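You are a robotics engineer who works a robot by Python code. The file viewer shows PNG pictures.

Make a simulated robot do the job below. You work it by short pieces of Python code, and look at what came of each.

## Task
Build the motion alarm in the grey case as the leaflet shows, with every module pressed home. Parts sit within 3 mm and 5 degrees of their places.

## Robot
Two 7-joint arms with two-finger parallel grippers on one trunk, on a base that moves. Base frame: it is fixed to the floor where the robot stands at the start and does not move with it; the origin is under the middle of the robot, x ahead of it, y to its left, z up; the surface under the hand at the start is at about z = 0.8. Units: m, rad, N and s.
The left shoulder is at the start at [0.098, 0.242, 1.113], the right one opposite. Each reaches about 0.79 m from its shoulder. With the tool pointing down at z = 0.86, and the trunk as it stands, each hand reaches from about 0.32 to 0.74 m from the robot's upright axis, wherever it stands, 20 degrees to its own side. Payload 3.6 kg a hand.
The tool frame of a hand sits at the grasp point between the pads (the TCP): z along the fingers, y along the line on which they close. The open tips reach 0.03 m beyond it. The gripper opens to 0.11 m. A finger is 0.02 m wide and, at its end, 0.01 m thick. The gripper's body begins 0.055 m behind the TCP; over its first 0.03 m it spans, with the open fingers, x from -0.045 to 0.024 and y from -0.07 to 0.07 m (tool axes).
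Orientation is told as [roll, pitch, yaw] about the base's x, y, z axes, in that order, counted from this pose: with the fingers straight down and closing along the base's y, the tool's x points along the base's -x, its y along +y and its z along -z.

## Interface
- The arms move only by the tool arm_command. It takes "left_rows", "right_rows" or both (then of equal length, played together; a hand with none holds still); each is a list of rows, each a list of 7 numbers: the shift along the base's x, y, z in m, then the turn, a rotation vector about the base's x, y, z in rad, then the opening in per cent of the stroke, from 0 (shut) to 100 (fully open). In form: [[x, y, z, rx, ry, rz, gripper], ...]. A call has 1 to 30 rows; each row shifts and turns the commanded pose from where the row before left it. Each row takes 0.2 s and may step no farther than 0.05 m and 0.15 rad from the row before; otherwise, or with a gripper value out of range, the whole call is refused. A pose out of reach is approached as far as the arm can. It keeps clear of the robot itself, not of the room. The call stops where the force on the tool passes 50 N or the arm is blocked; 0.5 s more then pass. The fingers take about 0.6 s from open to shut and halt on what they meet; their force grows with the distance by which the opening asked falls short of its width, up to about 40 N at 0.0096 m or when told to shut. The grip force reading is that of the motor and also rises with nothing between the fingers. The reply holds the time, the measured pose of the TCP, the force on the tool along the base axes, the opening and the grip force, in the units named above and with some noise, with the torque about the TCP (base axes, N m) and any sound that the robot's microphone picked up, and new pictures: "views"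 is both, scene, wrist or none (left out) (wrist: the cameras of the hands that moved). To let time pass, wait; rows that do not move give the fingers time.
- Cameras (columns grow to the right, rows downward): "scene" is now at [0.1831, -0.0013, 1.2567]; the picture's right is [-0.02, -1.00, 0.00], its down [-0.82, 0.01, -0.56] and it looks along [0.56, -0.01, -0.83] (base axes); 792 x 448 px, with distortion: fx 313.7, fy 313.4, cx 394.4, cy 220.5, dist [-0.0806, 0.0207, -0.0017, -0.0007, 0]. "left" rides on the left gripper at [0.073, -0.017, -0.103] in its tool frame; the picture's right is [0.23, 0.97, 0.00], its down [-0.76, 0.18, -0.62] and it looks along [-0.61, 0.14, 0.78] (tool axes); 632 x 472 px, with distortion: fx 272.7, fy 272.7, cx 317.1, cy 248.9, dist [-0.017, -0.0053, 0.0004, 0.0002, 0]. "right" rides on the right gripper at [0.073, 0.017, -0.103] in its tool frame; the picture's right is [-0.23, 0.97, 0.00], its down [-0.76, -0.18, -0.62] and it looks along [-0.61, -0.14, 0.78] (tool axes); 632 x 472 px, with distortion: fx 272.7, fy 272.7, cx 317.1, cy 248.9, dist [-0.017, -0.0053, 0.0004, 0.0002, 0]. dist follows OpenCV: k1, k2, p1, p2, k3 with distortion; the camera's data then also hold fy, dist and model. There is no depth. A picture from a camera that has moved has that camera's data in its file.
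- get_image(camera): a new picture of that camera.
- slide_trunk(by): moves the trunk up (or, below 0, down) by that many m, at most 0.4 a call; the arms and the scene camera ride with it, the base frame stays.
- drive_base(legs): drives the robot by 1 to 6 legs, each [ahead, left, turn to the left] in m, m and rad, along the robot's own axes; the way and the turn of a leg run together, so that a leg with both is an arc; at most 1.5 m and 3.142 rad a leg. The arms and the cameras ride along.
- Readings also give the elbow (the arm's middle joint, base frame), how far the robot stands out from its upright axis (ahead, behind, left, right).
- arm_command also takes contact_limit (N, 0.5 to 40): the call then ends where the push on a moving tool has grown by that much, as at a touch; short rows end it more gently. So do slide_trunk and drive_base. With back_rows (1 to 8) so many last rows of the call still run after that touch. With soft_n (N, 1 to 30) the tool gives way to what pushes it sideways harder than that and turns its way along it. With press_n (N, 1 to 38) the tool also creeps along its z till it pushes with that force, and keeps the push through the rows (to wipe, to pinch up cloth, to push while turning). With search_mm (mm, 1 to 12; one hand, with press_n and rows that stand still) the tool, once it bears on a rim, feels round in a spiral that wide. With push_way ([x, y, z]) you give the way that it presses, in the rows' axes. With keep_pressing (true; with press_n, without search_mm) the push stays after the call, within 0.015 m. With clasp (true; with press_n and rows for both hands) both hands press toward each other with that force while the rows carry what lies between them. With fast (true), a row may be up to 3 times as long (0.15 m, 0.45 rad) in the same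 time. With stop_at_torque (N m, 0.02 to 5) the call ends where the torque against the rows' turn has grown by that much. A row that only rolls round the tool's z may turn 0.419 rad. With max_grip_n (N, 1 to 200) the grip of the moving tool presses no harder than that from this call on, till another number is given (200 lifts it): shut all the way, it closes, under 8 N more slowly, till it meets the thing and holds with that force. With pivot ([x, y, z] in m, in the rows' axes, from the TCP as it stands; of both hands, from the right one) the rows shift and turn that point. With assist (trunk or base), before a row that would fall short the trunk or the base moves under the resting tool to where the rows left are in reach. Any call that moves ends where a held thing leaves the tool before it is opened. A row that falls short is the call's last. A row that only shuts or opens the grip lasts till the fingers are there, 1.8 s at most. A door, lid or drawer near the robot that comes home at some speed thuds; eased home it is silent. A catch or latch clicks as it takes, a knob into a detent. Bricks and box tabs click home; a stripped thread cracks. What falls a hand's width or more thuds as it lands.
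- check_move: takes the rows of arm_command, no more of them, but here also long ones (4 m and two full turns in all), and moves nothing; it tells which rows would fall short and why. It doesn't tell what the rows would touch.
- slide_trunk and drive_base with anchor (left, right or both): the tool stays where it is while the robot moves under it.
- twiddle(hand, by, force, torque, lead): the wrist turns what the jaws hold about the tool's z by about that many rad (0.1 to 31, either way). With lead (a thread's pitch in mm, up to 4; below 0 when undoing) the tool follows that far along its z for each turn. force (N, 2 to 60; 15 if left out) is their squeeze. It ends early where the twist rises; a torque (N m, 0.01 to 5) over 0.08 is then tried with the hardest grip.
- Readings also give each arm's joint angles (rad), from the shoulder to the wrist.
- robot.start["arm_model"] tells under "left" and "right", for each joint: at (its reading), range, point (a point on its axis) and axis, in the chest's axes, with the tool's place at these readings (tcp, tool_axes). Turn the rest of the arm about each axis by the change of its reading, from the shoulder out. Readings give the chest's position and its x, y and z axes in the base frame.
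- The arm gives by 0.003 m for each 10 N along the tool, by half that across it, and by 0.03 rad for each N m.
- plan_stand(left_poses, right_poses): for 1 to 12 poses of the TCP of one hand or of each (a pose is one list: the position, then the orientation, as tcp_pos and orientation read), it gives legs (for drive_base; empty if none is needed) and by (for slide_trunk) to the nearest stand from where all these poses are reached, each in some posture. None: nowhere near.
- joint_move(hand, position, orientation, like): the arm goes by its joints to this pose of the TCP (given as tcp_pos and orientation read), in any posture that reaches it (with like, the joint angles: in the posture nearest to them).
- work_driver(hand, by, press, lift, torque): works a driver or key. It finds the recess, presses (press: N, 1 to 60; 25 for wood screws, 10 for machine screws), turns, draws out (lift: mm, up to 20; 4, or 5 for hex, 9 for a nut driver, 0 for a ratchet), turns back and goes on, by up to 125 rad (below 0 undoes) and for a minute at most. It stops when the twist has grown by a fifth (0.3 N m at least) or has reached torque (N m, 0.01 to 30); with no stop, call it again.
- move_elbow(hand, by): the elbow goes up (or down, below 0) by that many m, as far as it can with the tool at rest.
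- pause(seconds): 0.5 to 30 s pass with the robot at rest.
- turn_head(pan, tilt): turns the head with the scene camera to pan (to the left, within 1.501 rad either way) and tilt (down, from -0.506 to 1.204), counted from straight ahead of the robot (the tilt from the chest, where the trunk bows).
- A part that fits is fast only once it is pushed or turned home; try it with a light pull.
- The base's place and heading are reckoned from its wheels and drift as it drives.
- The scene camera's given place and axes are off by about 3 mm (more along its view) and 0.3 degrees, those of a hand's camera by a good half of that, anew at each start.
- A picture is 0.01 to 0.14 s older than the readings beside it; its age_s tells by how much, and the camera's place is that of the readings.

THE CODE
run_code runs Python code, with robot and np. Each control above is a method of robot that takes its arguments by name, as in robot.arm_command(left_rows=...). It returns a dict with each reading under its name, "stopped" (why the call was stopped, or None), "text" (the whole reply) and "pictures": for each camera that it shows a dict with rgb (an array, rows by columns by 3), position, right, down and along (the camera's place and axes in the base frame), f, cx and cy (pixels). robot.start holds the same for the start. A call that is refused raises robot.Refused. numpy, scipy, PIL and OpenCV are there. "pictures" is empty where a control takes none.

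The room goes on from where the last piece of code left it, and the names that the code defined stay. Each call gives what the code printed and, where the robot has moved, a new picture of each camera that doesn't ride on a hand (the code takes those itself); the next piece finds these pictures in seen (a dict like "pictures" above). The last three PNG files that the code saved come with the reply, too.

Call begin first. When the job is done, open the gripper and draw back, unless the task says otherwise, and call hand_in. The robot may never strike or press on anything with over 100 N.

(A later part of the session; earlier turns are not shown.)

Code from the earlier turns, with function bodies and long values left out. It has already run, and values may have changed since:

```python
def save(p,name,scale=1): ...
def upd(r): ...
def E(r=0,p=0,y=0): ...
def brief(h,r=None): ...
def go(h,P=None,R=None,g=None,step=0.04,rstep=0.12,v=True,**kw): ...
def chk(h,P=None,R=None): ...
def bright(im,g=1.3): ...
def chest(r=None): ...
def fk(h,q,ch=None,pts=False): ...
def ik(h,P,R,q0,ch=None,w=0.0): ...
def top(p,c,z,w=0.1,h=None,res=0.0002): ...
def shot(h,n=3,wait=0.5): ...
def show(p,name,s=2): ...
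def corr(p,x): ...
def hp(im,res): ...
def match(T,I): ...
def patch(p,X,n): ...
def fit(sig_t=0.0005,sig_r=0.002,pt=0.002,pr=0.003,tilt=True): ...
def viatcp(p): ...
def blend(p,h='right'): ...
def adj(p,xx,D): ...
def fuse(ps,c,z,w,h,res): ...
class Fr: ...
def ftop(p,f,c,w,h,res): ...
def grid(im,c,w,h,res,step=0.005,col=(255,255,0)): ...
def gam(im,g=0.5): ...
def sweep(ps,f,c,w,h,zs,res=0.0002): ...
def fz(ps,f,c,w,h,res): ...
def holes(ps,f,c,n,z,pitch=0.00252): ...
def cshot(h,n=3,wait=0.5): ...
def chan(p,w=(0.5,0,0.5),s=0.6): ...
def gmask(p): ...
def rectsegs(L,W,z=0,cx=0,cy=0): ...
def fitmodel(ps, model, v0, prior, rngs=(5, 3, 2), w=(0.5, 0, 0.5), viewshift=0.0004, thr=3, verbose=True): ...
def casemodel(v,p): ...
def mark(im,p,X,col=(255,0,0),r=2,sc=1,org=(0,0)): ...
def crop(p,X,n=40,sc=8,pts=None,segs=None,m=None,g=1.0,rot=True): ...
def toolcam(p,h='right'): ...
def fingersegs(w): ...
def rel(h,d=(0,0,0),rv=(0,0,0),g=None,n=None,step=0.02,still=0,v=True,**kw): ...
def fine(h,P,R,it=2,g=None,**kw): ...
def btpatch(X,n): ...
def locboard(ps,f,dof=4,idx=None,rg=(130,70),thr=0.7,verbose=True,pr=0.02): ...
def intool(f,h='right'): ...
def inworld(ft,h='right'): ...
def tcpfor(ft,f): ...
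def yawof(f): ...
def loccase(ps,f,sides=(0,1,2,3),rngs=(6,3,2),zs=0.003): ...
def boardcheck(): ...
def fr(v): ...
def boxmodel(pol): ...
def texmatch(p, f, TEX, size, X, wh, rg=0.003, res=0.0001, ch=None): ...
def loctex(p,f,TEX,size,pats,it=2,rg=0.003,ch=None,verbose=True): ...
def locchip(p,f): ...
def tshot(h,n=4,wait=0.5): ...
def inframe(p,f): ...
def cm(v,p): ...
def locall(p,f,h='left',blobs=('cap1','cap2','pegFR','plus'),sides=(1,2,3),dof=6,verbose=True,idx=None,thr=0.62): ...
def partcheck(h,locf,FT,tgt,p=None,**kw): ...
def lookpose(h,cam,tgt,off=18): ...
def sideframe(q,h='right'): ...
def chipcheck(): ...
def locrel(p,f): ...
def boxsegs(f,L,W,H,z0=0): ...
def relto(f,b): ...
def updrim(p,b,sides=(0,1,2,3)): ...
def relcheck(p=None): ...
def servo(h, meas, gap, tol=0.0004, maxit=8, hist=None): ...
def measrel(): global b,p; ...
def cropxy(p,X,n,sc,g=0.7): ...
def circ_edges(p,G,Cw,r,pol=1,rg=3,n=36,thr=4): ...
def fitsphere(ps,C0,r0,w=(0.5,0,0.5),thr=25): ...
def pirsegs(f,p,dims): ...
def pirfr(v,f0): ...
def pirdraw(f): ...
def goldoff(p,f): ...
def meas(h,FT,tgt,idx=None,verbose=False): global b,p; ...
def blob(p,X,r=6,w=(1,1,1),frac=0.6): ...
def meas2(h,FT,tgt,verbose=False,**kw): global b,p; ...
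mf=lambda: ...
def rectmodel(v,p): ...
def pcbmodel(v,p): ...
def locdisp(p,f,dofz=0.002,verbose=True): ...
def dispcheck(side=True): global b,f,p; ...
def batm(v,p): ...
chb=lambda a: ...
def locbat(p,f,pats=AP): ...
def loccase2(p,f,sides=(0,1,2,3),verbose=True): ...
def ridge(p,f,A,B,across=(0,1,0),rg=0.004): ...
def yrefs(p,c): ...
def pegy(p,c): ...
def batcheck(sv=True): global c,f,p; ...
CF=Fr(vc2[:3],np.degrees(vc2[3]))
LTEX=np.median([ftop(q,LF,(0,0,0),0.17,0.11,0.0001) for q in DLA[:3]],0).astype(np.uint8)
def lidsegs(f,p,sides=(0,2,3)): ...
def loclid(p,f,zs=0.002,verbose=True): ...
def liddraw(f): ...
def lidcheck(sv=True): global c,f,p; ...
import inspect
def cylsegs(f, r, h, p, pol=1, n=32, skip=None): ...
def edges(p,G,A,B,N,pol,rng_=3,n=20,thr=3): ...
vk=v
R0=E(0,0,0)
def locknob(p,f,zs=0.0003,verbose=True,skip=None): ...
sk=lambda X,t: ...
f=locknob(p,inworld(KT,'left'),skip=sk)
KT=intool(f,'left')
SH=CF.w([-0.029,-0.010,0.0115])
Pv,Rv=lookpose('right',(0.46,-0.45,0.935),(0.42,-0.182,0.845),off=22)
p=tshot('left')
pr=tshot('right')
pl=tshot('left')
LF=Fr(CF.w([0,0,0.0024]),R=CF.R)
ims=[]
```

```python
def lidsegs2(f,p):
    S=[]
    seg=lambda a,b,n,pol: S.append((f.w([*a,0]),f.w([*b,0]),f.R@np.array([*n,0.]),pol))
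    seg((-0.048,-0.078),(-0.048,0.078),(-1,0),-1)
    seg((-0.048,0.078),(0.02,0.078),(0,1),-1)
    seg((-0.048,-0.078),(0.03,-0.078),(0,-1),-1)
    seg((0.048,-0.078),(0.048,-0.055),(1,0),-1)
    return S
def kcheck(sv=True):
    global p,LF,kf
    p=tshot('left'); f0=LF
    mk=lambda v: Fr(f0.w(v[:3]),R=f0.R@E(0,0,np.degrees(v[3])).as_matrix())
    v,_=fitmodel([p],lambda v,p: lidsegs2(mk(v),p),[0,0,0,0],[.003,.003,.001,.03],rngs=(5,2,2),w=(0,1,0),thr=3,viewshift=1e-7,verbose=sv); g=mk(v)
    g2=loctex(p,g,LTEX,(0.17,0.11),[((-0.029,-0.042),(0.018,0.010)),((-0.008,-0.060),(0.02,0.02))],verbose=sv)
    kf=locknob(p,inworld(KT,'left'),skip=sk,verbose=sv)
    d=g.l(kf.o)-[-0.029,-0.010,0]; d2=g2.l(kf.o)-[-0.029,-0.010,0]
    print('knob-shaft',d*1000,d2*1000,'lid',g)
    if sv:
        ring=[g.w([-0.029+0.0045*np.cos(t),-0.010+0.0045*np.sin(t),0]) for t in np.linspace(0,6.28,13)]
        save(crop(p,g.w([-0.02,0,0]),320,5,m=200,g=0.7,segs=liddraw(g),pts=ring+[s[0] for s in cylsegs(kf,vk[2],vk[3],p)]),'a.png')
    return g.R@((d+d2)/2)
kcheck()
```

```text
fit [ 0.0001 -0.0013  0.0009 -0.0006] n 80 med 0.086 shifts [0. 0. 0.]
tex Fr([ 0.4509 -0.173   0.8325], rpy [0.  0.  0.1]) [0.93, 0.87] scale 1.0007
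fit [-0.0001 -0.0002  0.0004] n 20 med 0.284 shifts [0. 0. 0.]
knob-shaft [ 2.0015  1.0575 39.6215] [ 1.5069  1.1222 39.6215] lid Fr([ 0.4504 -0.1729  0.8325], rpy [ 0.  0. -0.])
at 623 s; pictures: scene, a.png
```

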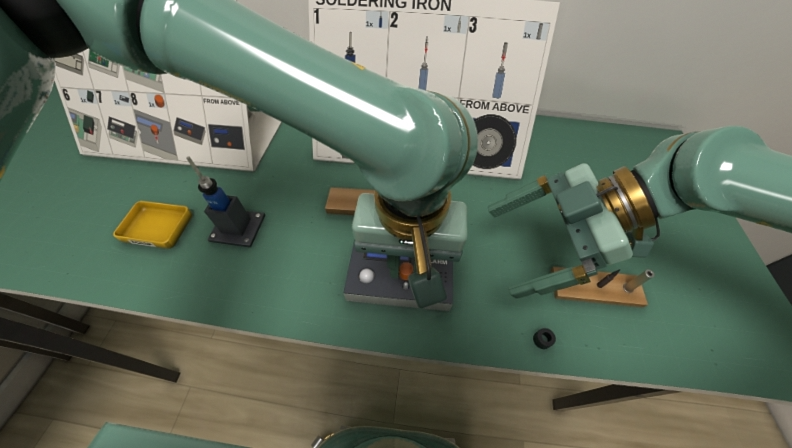

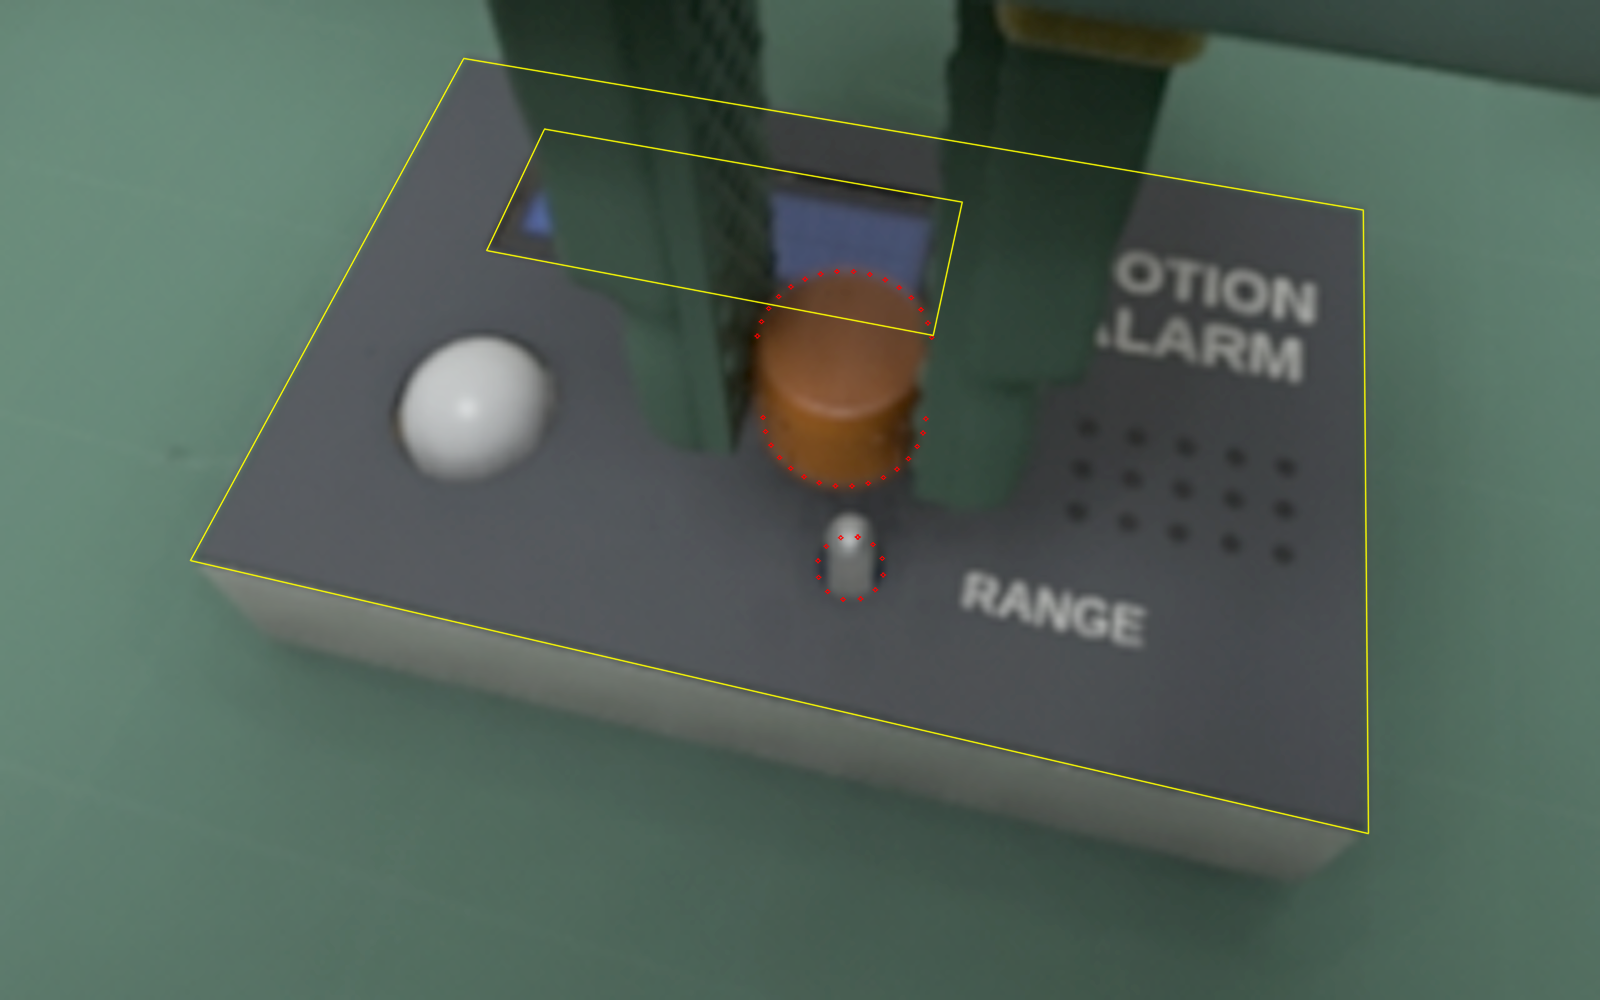

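```python
LF=Fr([0.4505,-0.1729,0.8320],0)
d=servo('left',lambda: kcheck(False),0.016,tol=0.0005,maxit=7)
kcheck(True); brief('left')
pr=tshot('right'); save(crop(pr,SH+[0,0,0.005],70,12,g=0.7),'b.png')
```

```text
knob-shaft [ 2.0465  1.0921 39.6103] [ 1.5249  1.1579 39.6103] lid Fr([ 0.4504 -0.1729  0.8324], rpy [ 0.    0.   -0.01])
  servo 0 [ 1.79  1.12 39.61]
knob-shaft [ 2.1552  1.4786 16.2956] [ 1.6958  1.5105 16.2956] lid Fr([ 0.4504 -0.1732  0.832 ], rpy [0.   0.   0.04])
  servo 1 [ 1.92  1.5  16.3 ]
knob-shaft [ 0.7457  0.0904 15.8662] [ 0.2458  0.1371 15.8662] lid Fr([ 0.45   -0.1728  0.8332], rpy [0.   0.   0.02])
  servo 2 [ 0.5   0.11 15.87]
knob-shaft [ 1.2432  1.0205 16.3883] [ 0.7798  1.0597 16.3883] lid Fr([ 0.4499 -0.1746  0.8312], rpy [0.   0.   0.02])
  servo 3 [ 1.01  1.04 16.39]
knob-shaft [ 0.7694 -0.3518 15.9071] [ 0.264  -0.2986 15.9071] lid Fr([ 0.4495 -0.1726  0.8317], rpy [0.   0.   0.02])
  servo 4 [ 0.52 -0.33 15.91]
knob-shaft [ 0.1646  0.5698 15.4304] [-0.323   0.6075 15.4304] lid Fr([ 0.4495 -0.1727  0.8316], rpy [0. 0. 0.])
  servo 5 [-0.08  0.59 15.43]
knob-shaft [-0.4476  0.5583 15.9182] [-0.9341  0.6137 15.9182] lid Fr([ 0.4493 -0.1729  0.832 ], rpy [0.   0.   0.01])
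  servo 6 [-0.69  0.59 15.92]
fit [-0.0022 -0.0009 -0.0002  0.0001] n 80 med 0.081 shifts [0. 0. 0.]
tex Fr([ 0.4488 -0.1738  0.8318], rpy [0.   0.   0.17]) [0.92, 0.87] scale 0.9986
fit [ 0.0001 -0.0002  0.0004] n 20 med 0.234 shifts [0. 0. 0.]
knob-shaft [ 0.1856  0.1918 15.4569] [-0.303   0.2526 15.4569] lid Fr([ 0.4483 -0.1738  0.8318], rpy [0.   0.   0.01])
left t 631.1 pos [ 0.4188 -0.1839  0.8806] rpy [ 0.3  0.  -0.1] F [-0.4, 0.4, 0.6] T [-0.03, 0.02, -0.01] w 0.018 gf 23.1 stop None
at 632 s; pictures: scene, a.png, b.png
```

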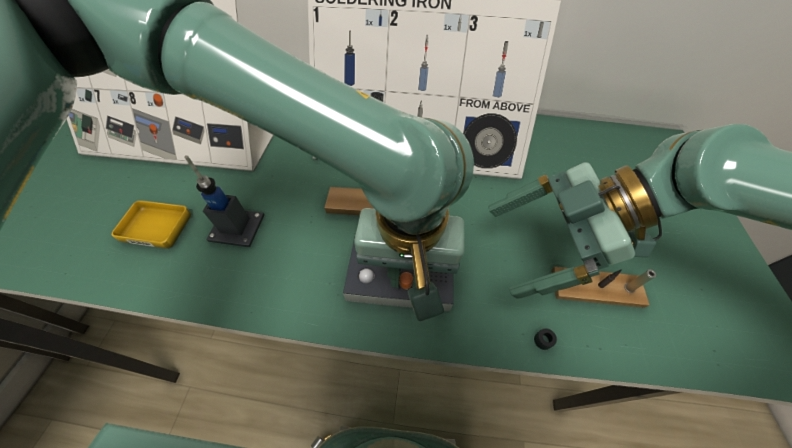

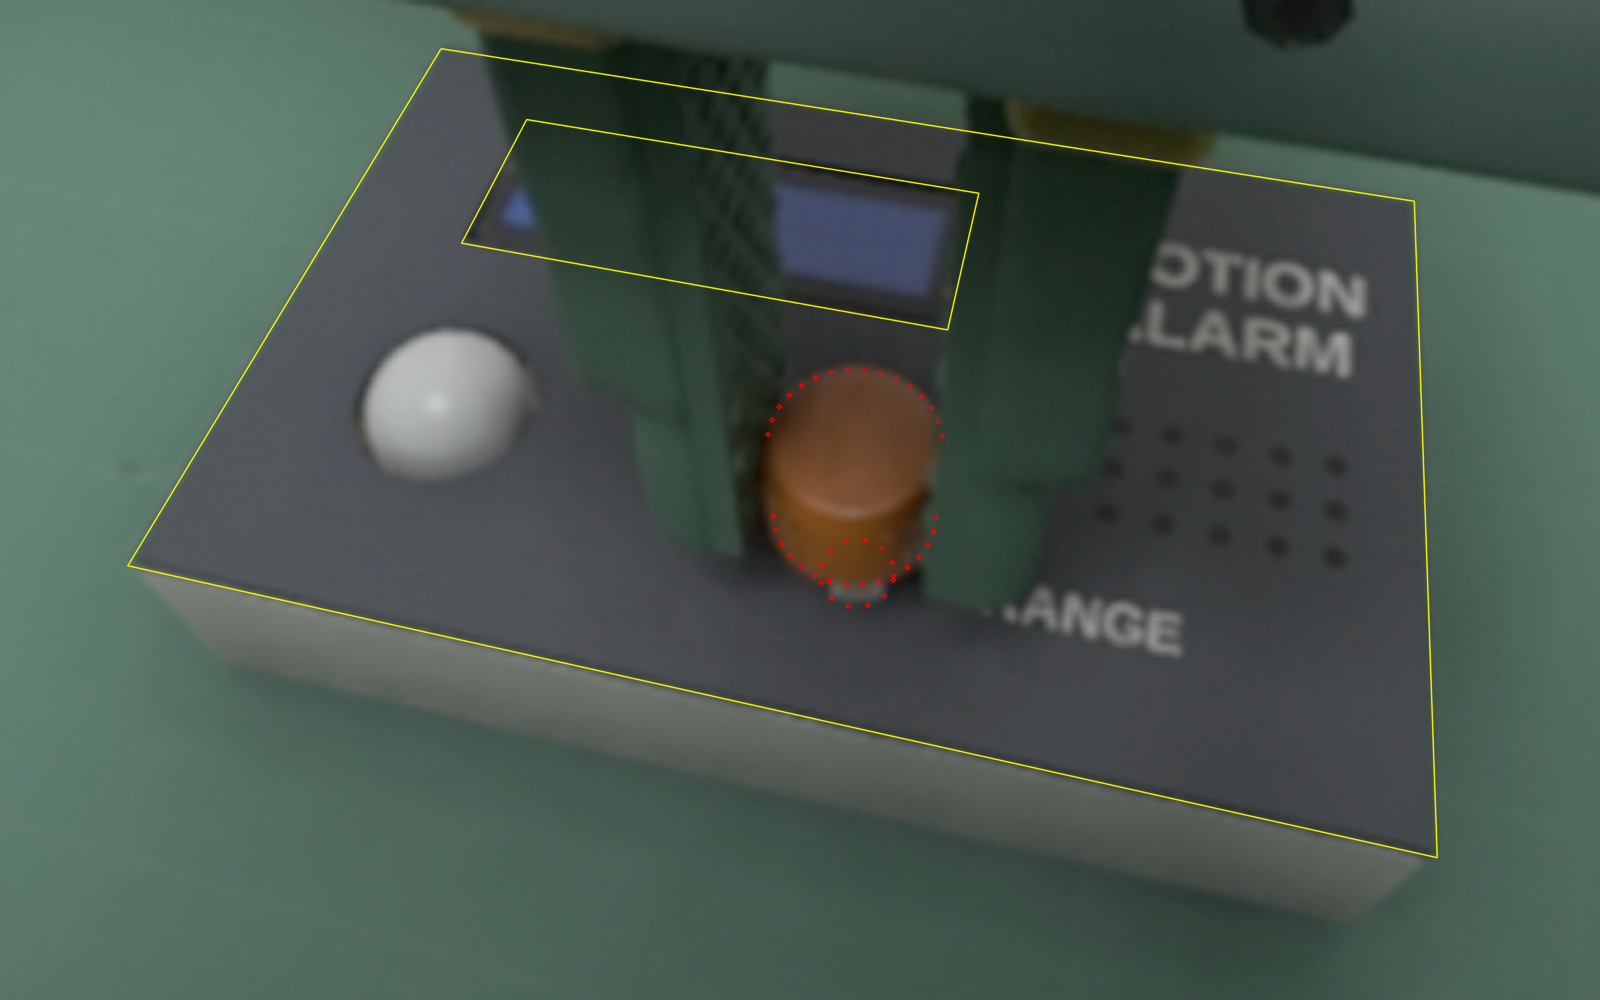

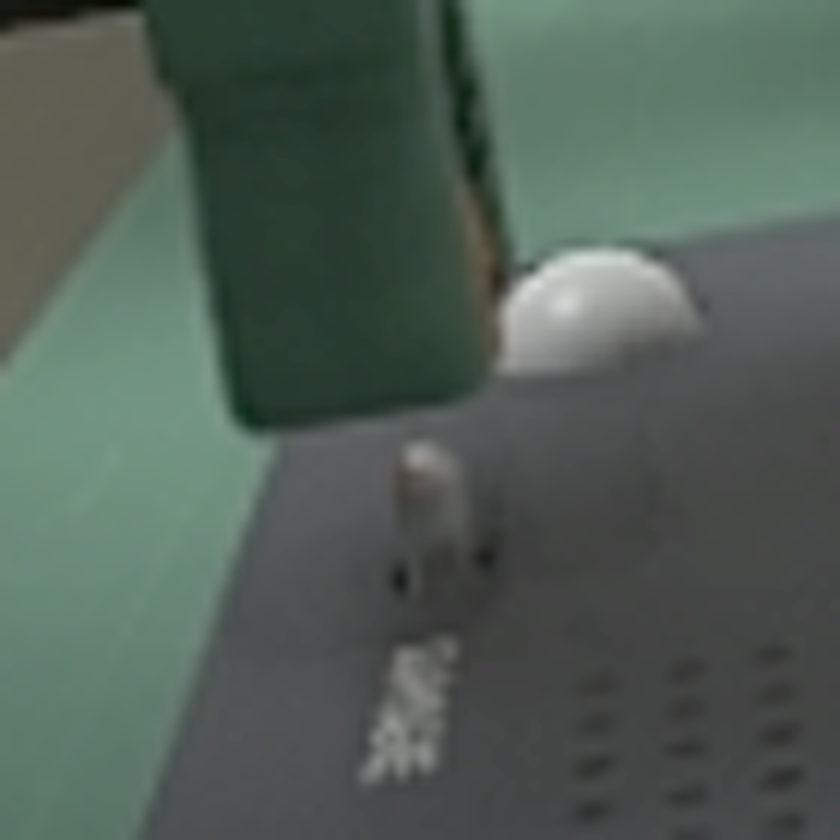

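```python
rel('left',still=6,press_n=4)
kcheck(False)
rel('left',still=8,press_n=7)
kcheck(True)
```

```text
left t 633.5 pos [ 0.4203 -0.1848  0.8725] rpy [ 0.3  0.  -0.1] F [0.9, 0.5, 1.5] T [0.0, -0.01, 0.0] w 0.018 gf 22.9 stop None
    ["left joints allow a turn about the tool's z of: [5.76, -1.745]"]
knob-shaft [0.3569 0.0881 6.533 ] [-0.208   0.1965  6.533 ] lid Fr([ 0.4496 -0.1747  0.8323], rpy [ 0.    0.   -0.05])
left t 636.0 pos [ 0.4217 -0.1826  0.8644] rpy [ 0.1 -0.1 -0.1] F [0.8, -0.4, 6.6] T [-0.05, -0.01, 0.01] w 0.018 gf 23.1 stop None
    ["left joints allow a turn about the tool's z of: [5.76, -1.745]", 'heard: snap']
fit [ 0.      0.0007  0.0002 -0.0014] n 60 med 0.048 shifts [0. 0. 0.]
tex Fr([ 0.4512 -0.1721  0.8322], rpy [0.   0.   0.19]) [0.88, 0.83] scale 1.0005
fit [ 0.     -0.0002  0.0004] n 20 med 0.301 shifts [0. 0. 0.]
knob-shaft [ 0.9351 -0.33   -1.0996] [ 0.2784 -0.2611 -1.0996] lid Fr([ 0.4505 -0.1722  0.8322], rpy [ 0.    0.   -0.08])
at 637 s; pictures: scene, a.png
```

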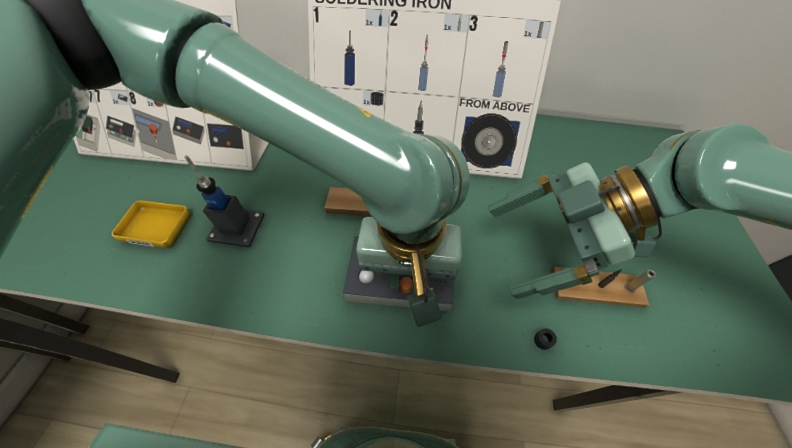

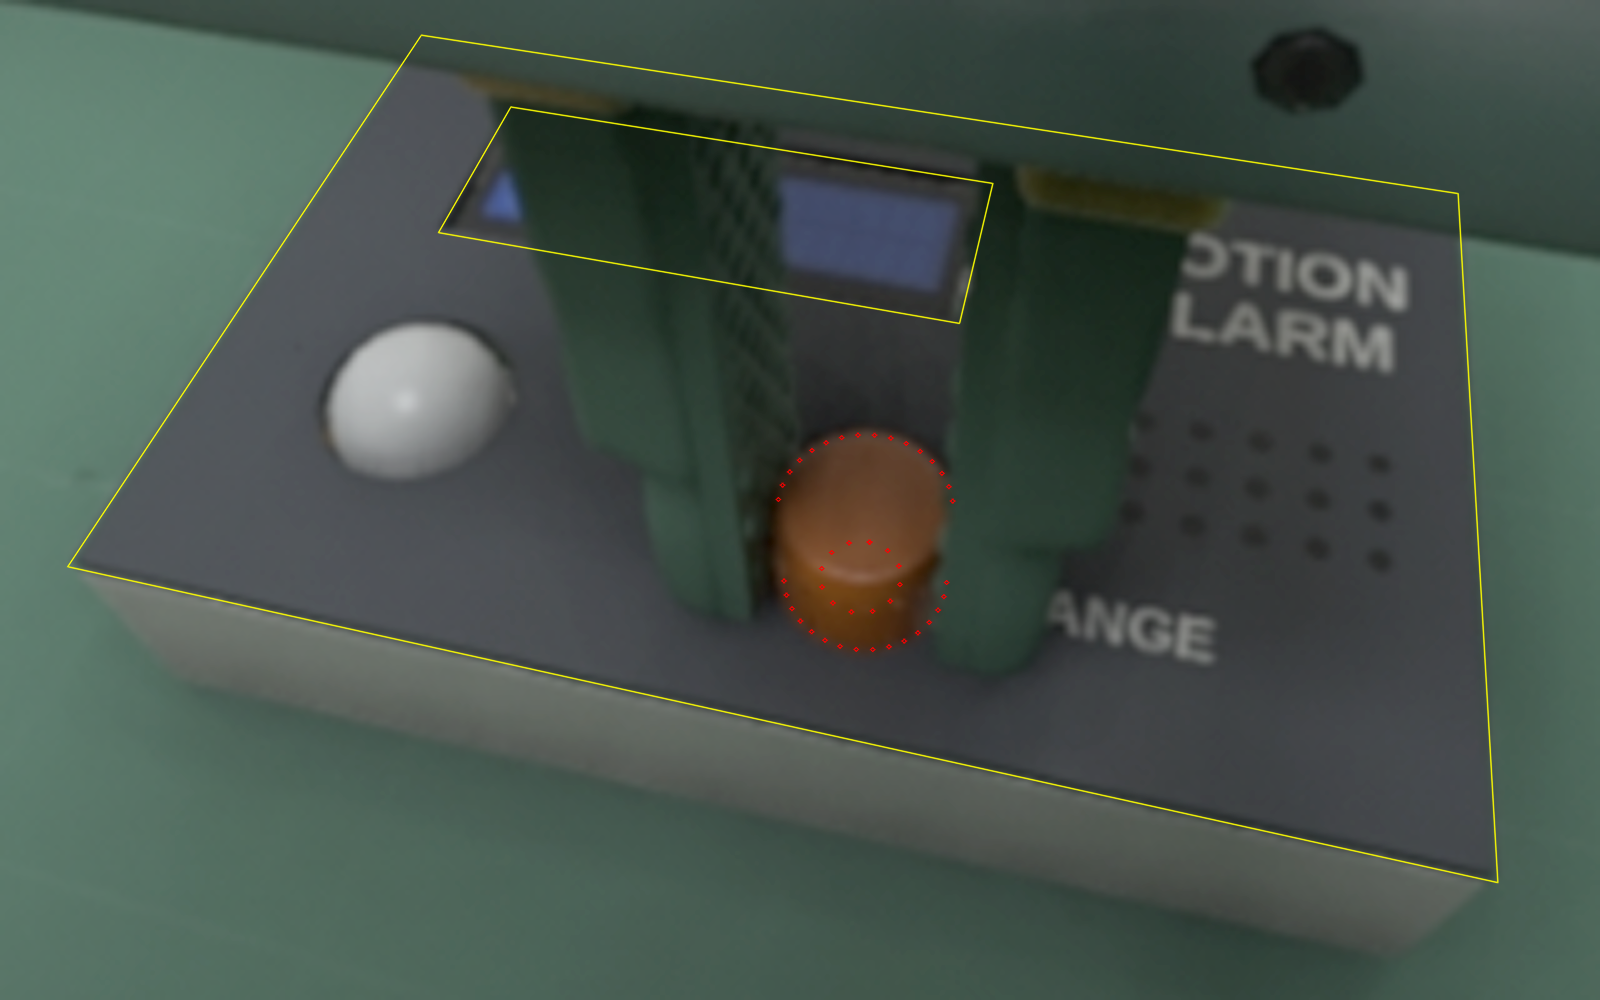

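```python
rel('left',still=6,press_n=14)
kcheck(False)
rel('left',g=40,still=3)
rel('left',[0,0,0.05],g=40,step=0.012)
rel('left',g=100,still=2)
pl=tshot('left'); pr=tshot('right')
save(crop(pl,LF.w([-0.01,0,0]),300,5,m=200,g=0.7),'a.png')
save(crop(pr,LF.w([-0.01,0,0]),170,8,m=140,g=0.7),'b.png')
```

```text
left t 638.1 pos [ 0.4215 -0.1826  0.8643] rpy [ 0.1 -0.1 -0.1] F [1.0, -0.2, 14.2] T [0.03, 0.0, 0.0] w 0.018 gf 22.9 stop None
    ["left joints allow a turn about the tool's z of: [5.76, -1.745]"]
knob-shaft [ 0.831 -0.153 -1.135] [ 0.1914 -0.0874 -1.135 ] lid Fr([ 0.4504 -0.1722  0.8321], rpy [ 0.    0.   -0.08])
left t 641.1 pos [ 0.4204 -0.1842  0.8645] rpy [ 0.2  0.  -0.1] F [-0.5, 0.4, 0.0] T [0.01, 0.01, 0.0] w 0.0441 gf 0.0 stop None
    ["left joints allow a turn about the tool's z of: [5.76, -1.745]"]
left t 642.5 pos [ 0.4206 -0.183   0.9084] rpy [ 0.1  0.  -0.1] F [0.7, -0.5, -0.3] T [0.02, -0.01, -0.01] w 0.0441 gf 0.0 stop None
    ["left joints allow a turn about the tool's z of: [5.934, -1.745]"]
left t 643.7 pos [ 0.4209 -0.1835  0.9084] rpy [ 0.2  0.1 -0.1] F [0.2, -0.2, 0.5] T [0.0, -0.02, 0.02] w 0.1099 gf 0.0 stop None
    ["left joints allow a turn about the tool's z of: [5.934, -1.745]"]
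at 645 s; pictures: scene, a.png, b.png
```

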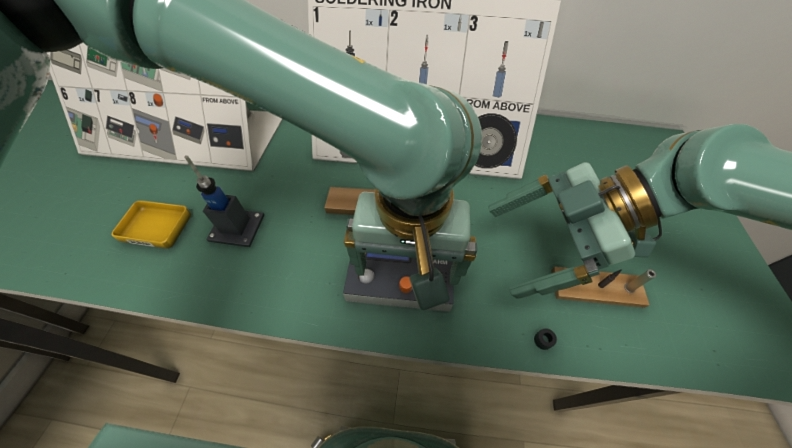

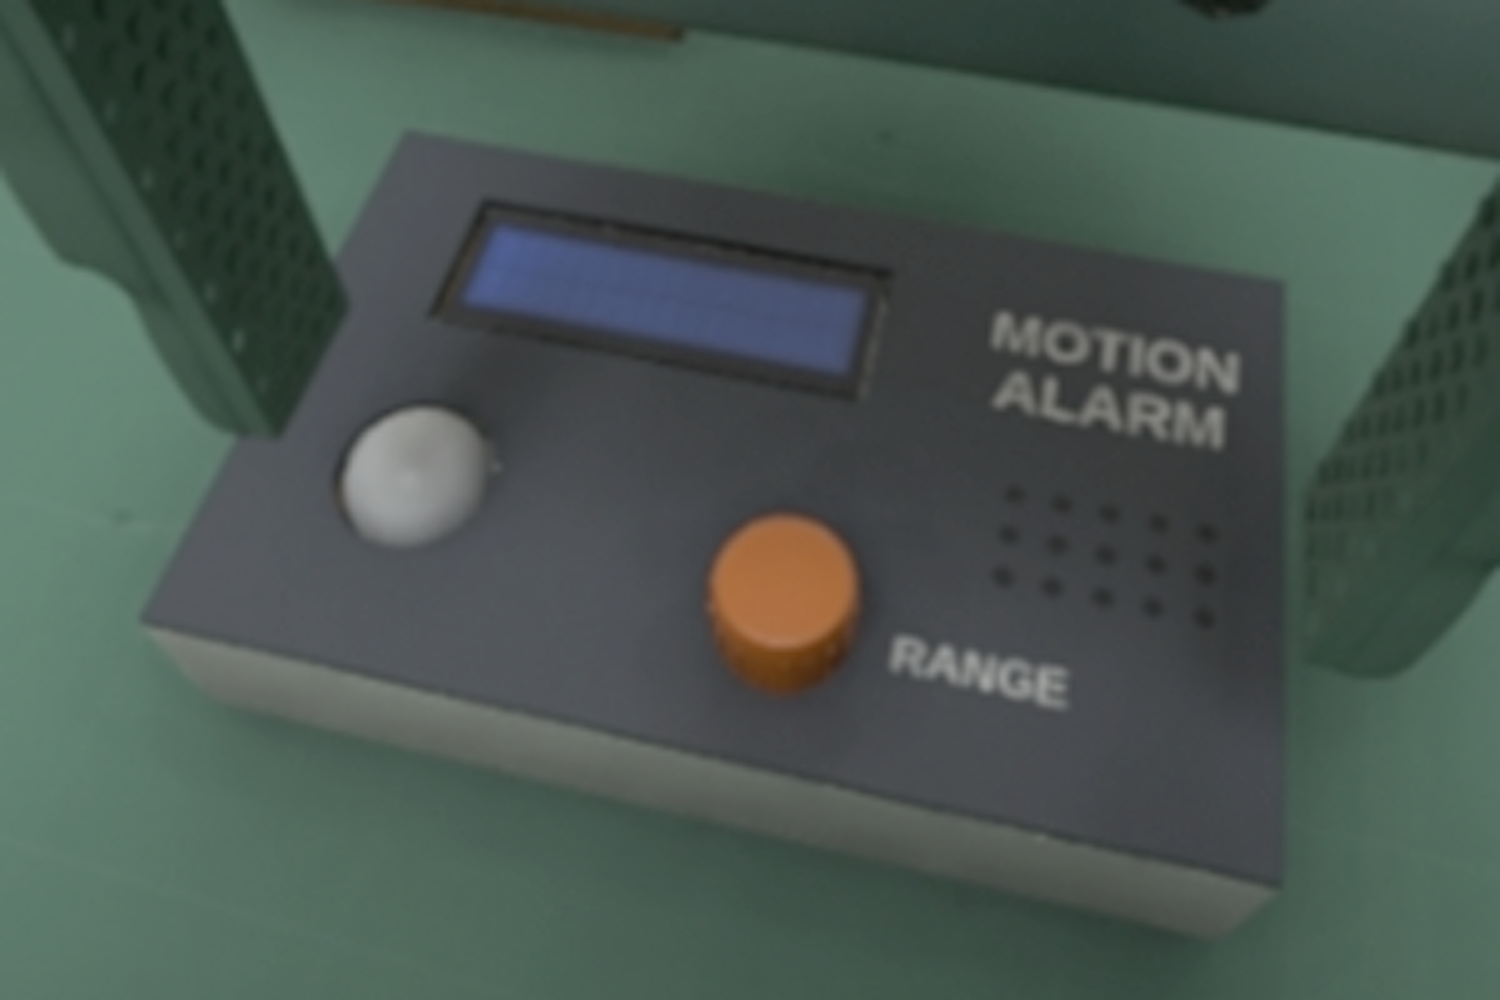

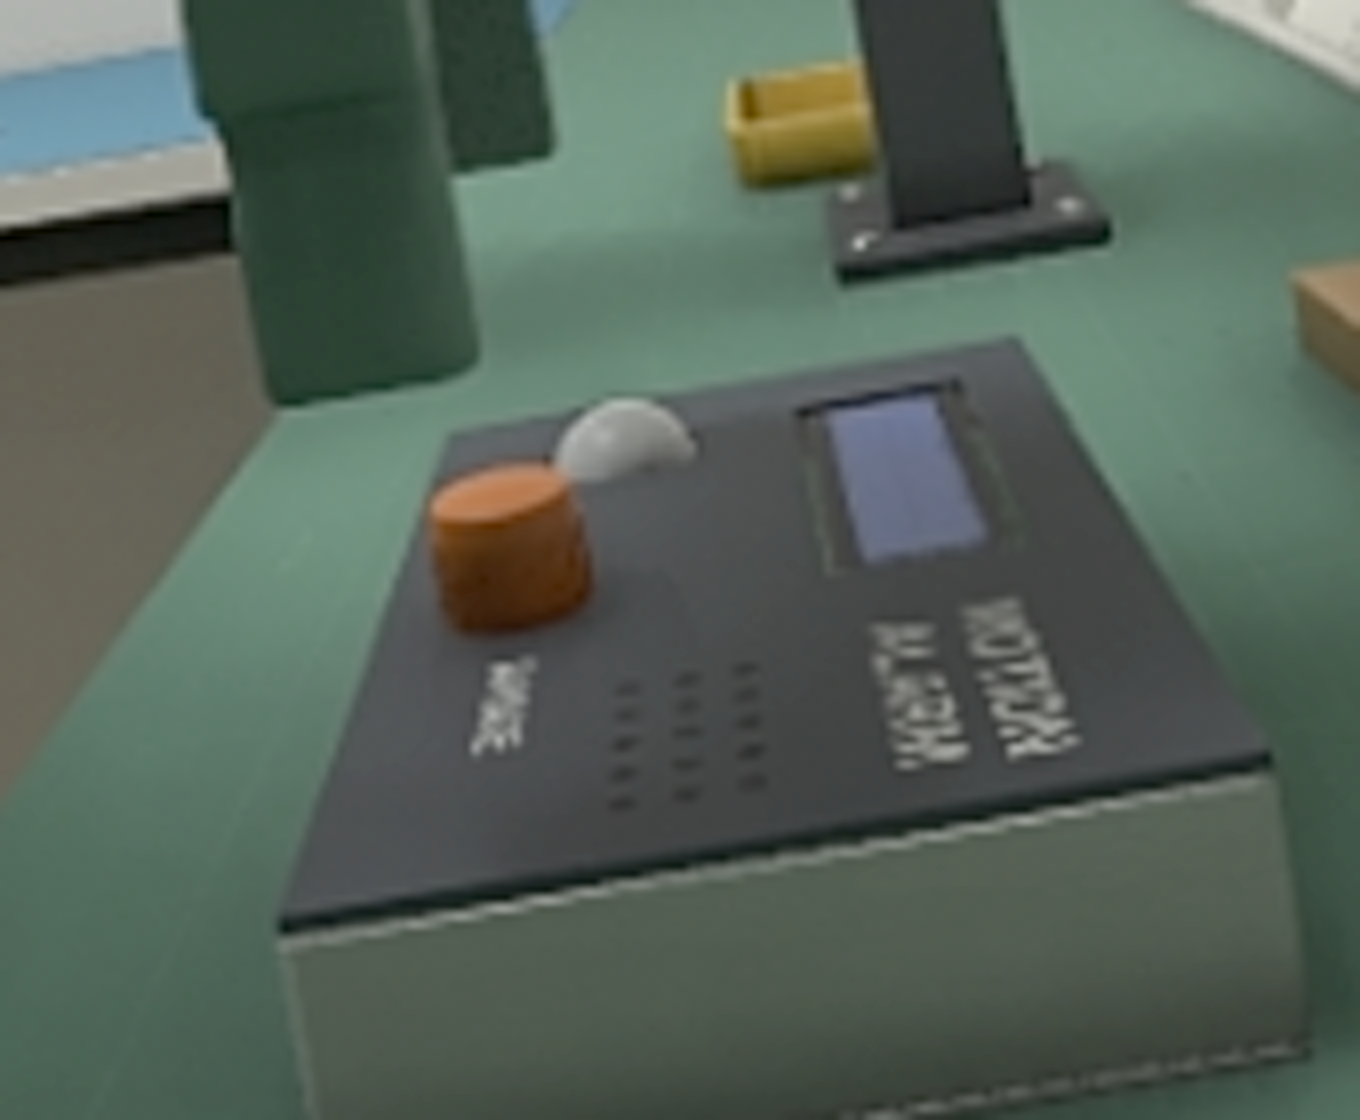

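```python
go('right',Pv+[-0.01,-0.06,0.10],Rv,g=100,step=0.03)
go('left',[0.40,-0.16,1.04],R0,g=100,step=0.03)
go('left',[0.37,0.20,1.06],R0,g=100)
go('right',[0.40,-0.46,1.06],E(0,0,90),g=100)
pl=tshot('left')
P,R=lookpose('left',(0.36,0.24,1.08),(0.70,0.26,0.90),off=22); print(P,R.as_euler('xyz',degrees=True)); chk('left',P,R)
r=robot.turn_head(pan=0.1,tilt=0.85); upd(r)
save(r['pictures']['scene']['rgb'],'a.png',2)
```

```text
right t 646.0 pos [ 0.4491 -0.381   1.0273] rpy [  0.  -49.7  98.7] F [0.0, 0.3, -0.2] T [0.01, 0.01, 0.0] w 0.1098 gf 0.0 stop None
    ["right joints allow a turn about the tool's z of: [3.84, -3.491]"]
left t 647.4 pos [ 0.398  -0.1586  1.0418] rpy [-0.2 -0.2 -0.1] F [0.3, 0.4, -0.4] T [0.02, 0.0, 0.02] w 0.1099 gf 0.0 stop None
    ["left joints allow a turn about the tool's z of: [5.934, -1.396]"]
left t 649.7 pos [0.3779 0.145  1.0582] rpy [-0.2 -0.1 -0.1] F [0.0, -0.3, -0.8] T [-0.03, -0.03, 0.03] w 0.1099 gf 0.0 stop None
    ['left hand out of reach, approached as far as the arm can: row 9 (row 9: joint 1, 5 at its end (1 is at the shoulder); short by 0.019 m and 0.0 rad)', "left joints allow a turn about the tool's z of: [4.712, -1.222]"]
right t 651.7 pos [ 0.3993 -0.46    1.0574] rpy [-0.2  0.1 90.1] F [0.6, 0.8, 0.6] T [0.0, 0.02, 0.0] w 0.1098 gf 0.0 stop None
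    ["right joints allow a turn about the tool's z of: [2.967, -3.491]"]
[0.481  0.2641 1.0483] [  0.     -40.1436   3.3665]
every row is in reach
at 653 s; pictures: scene, a.png
```

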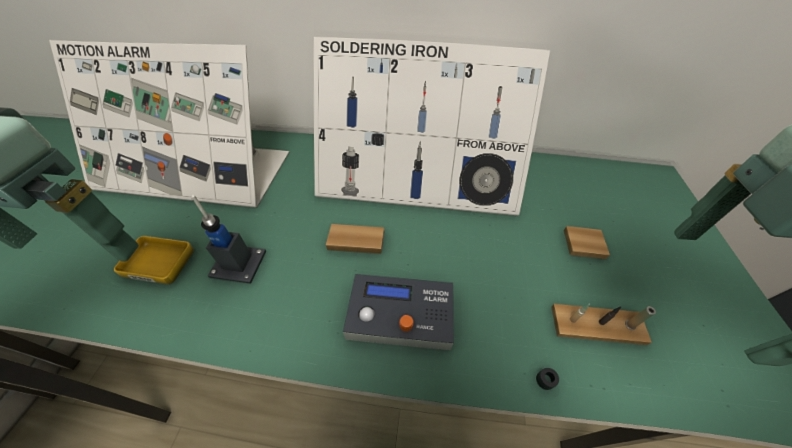

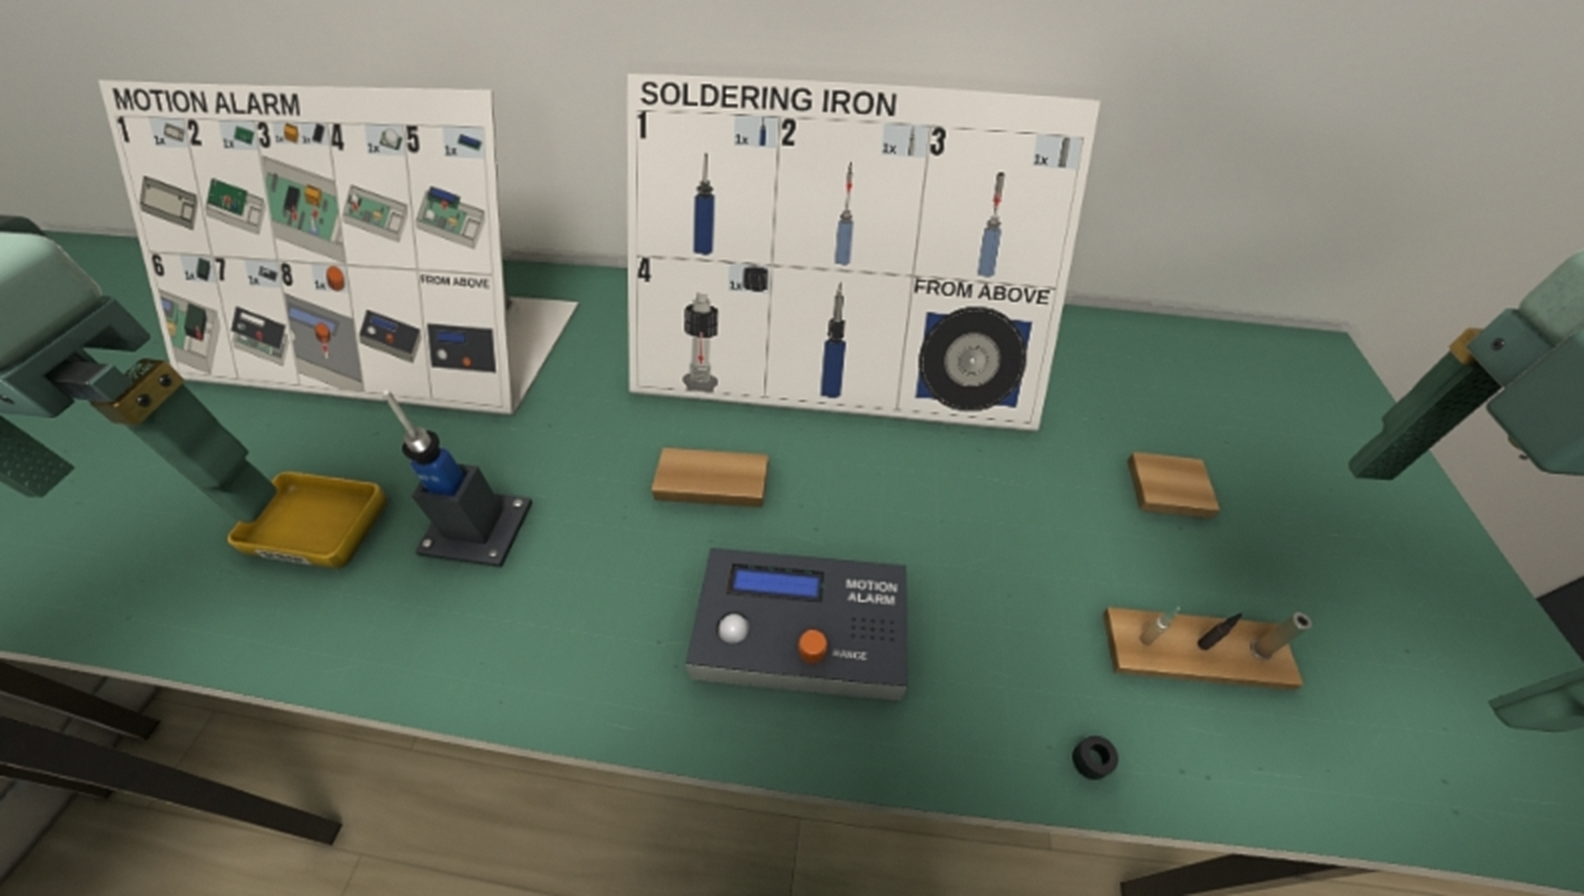

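Request:
hand_in()

```text
Handed in.
```

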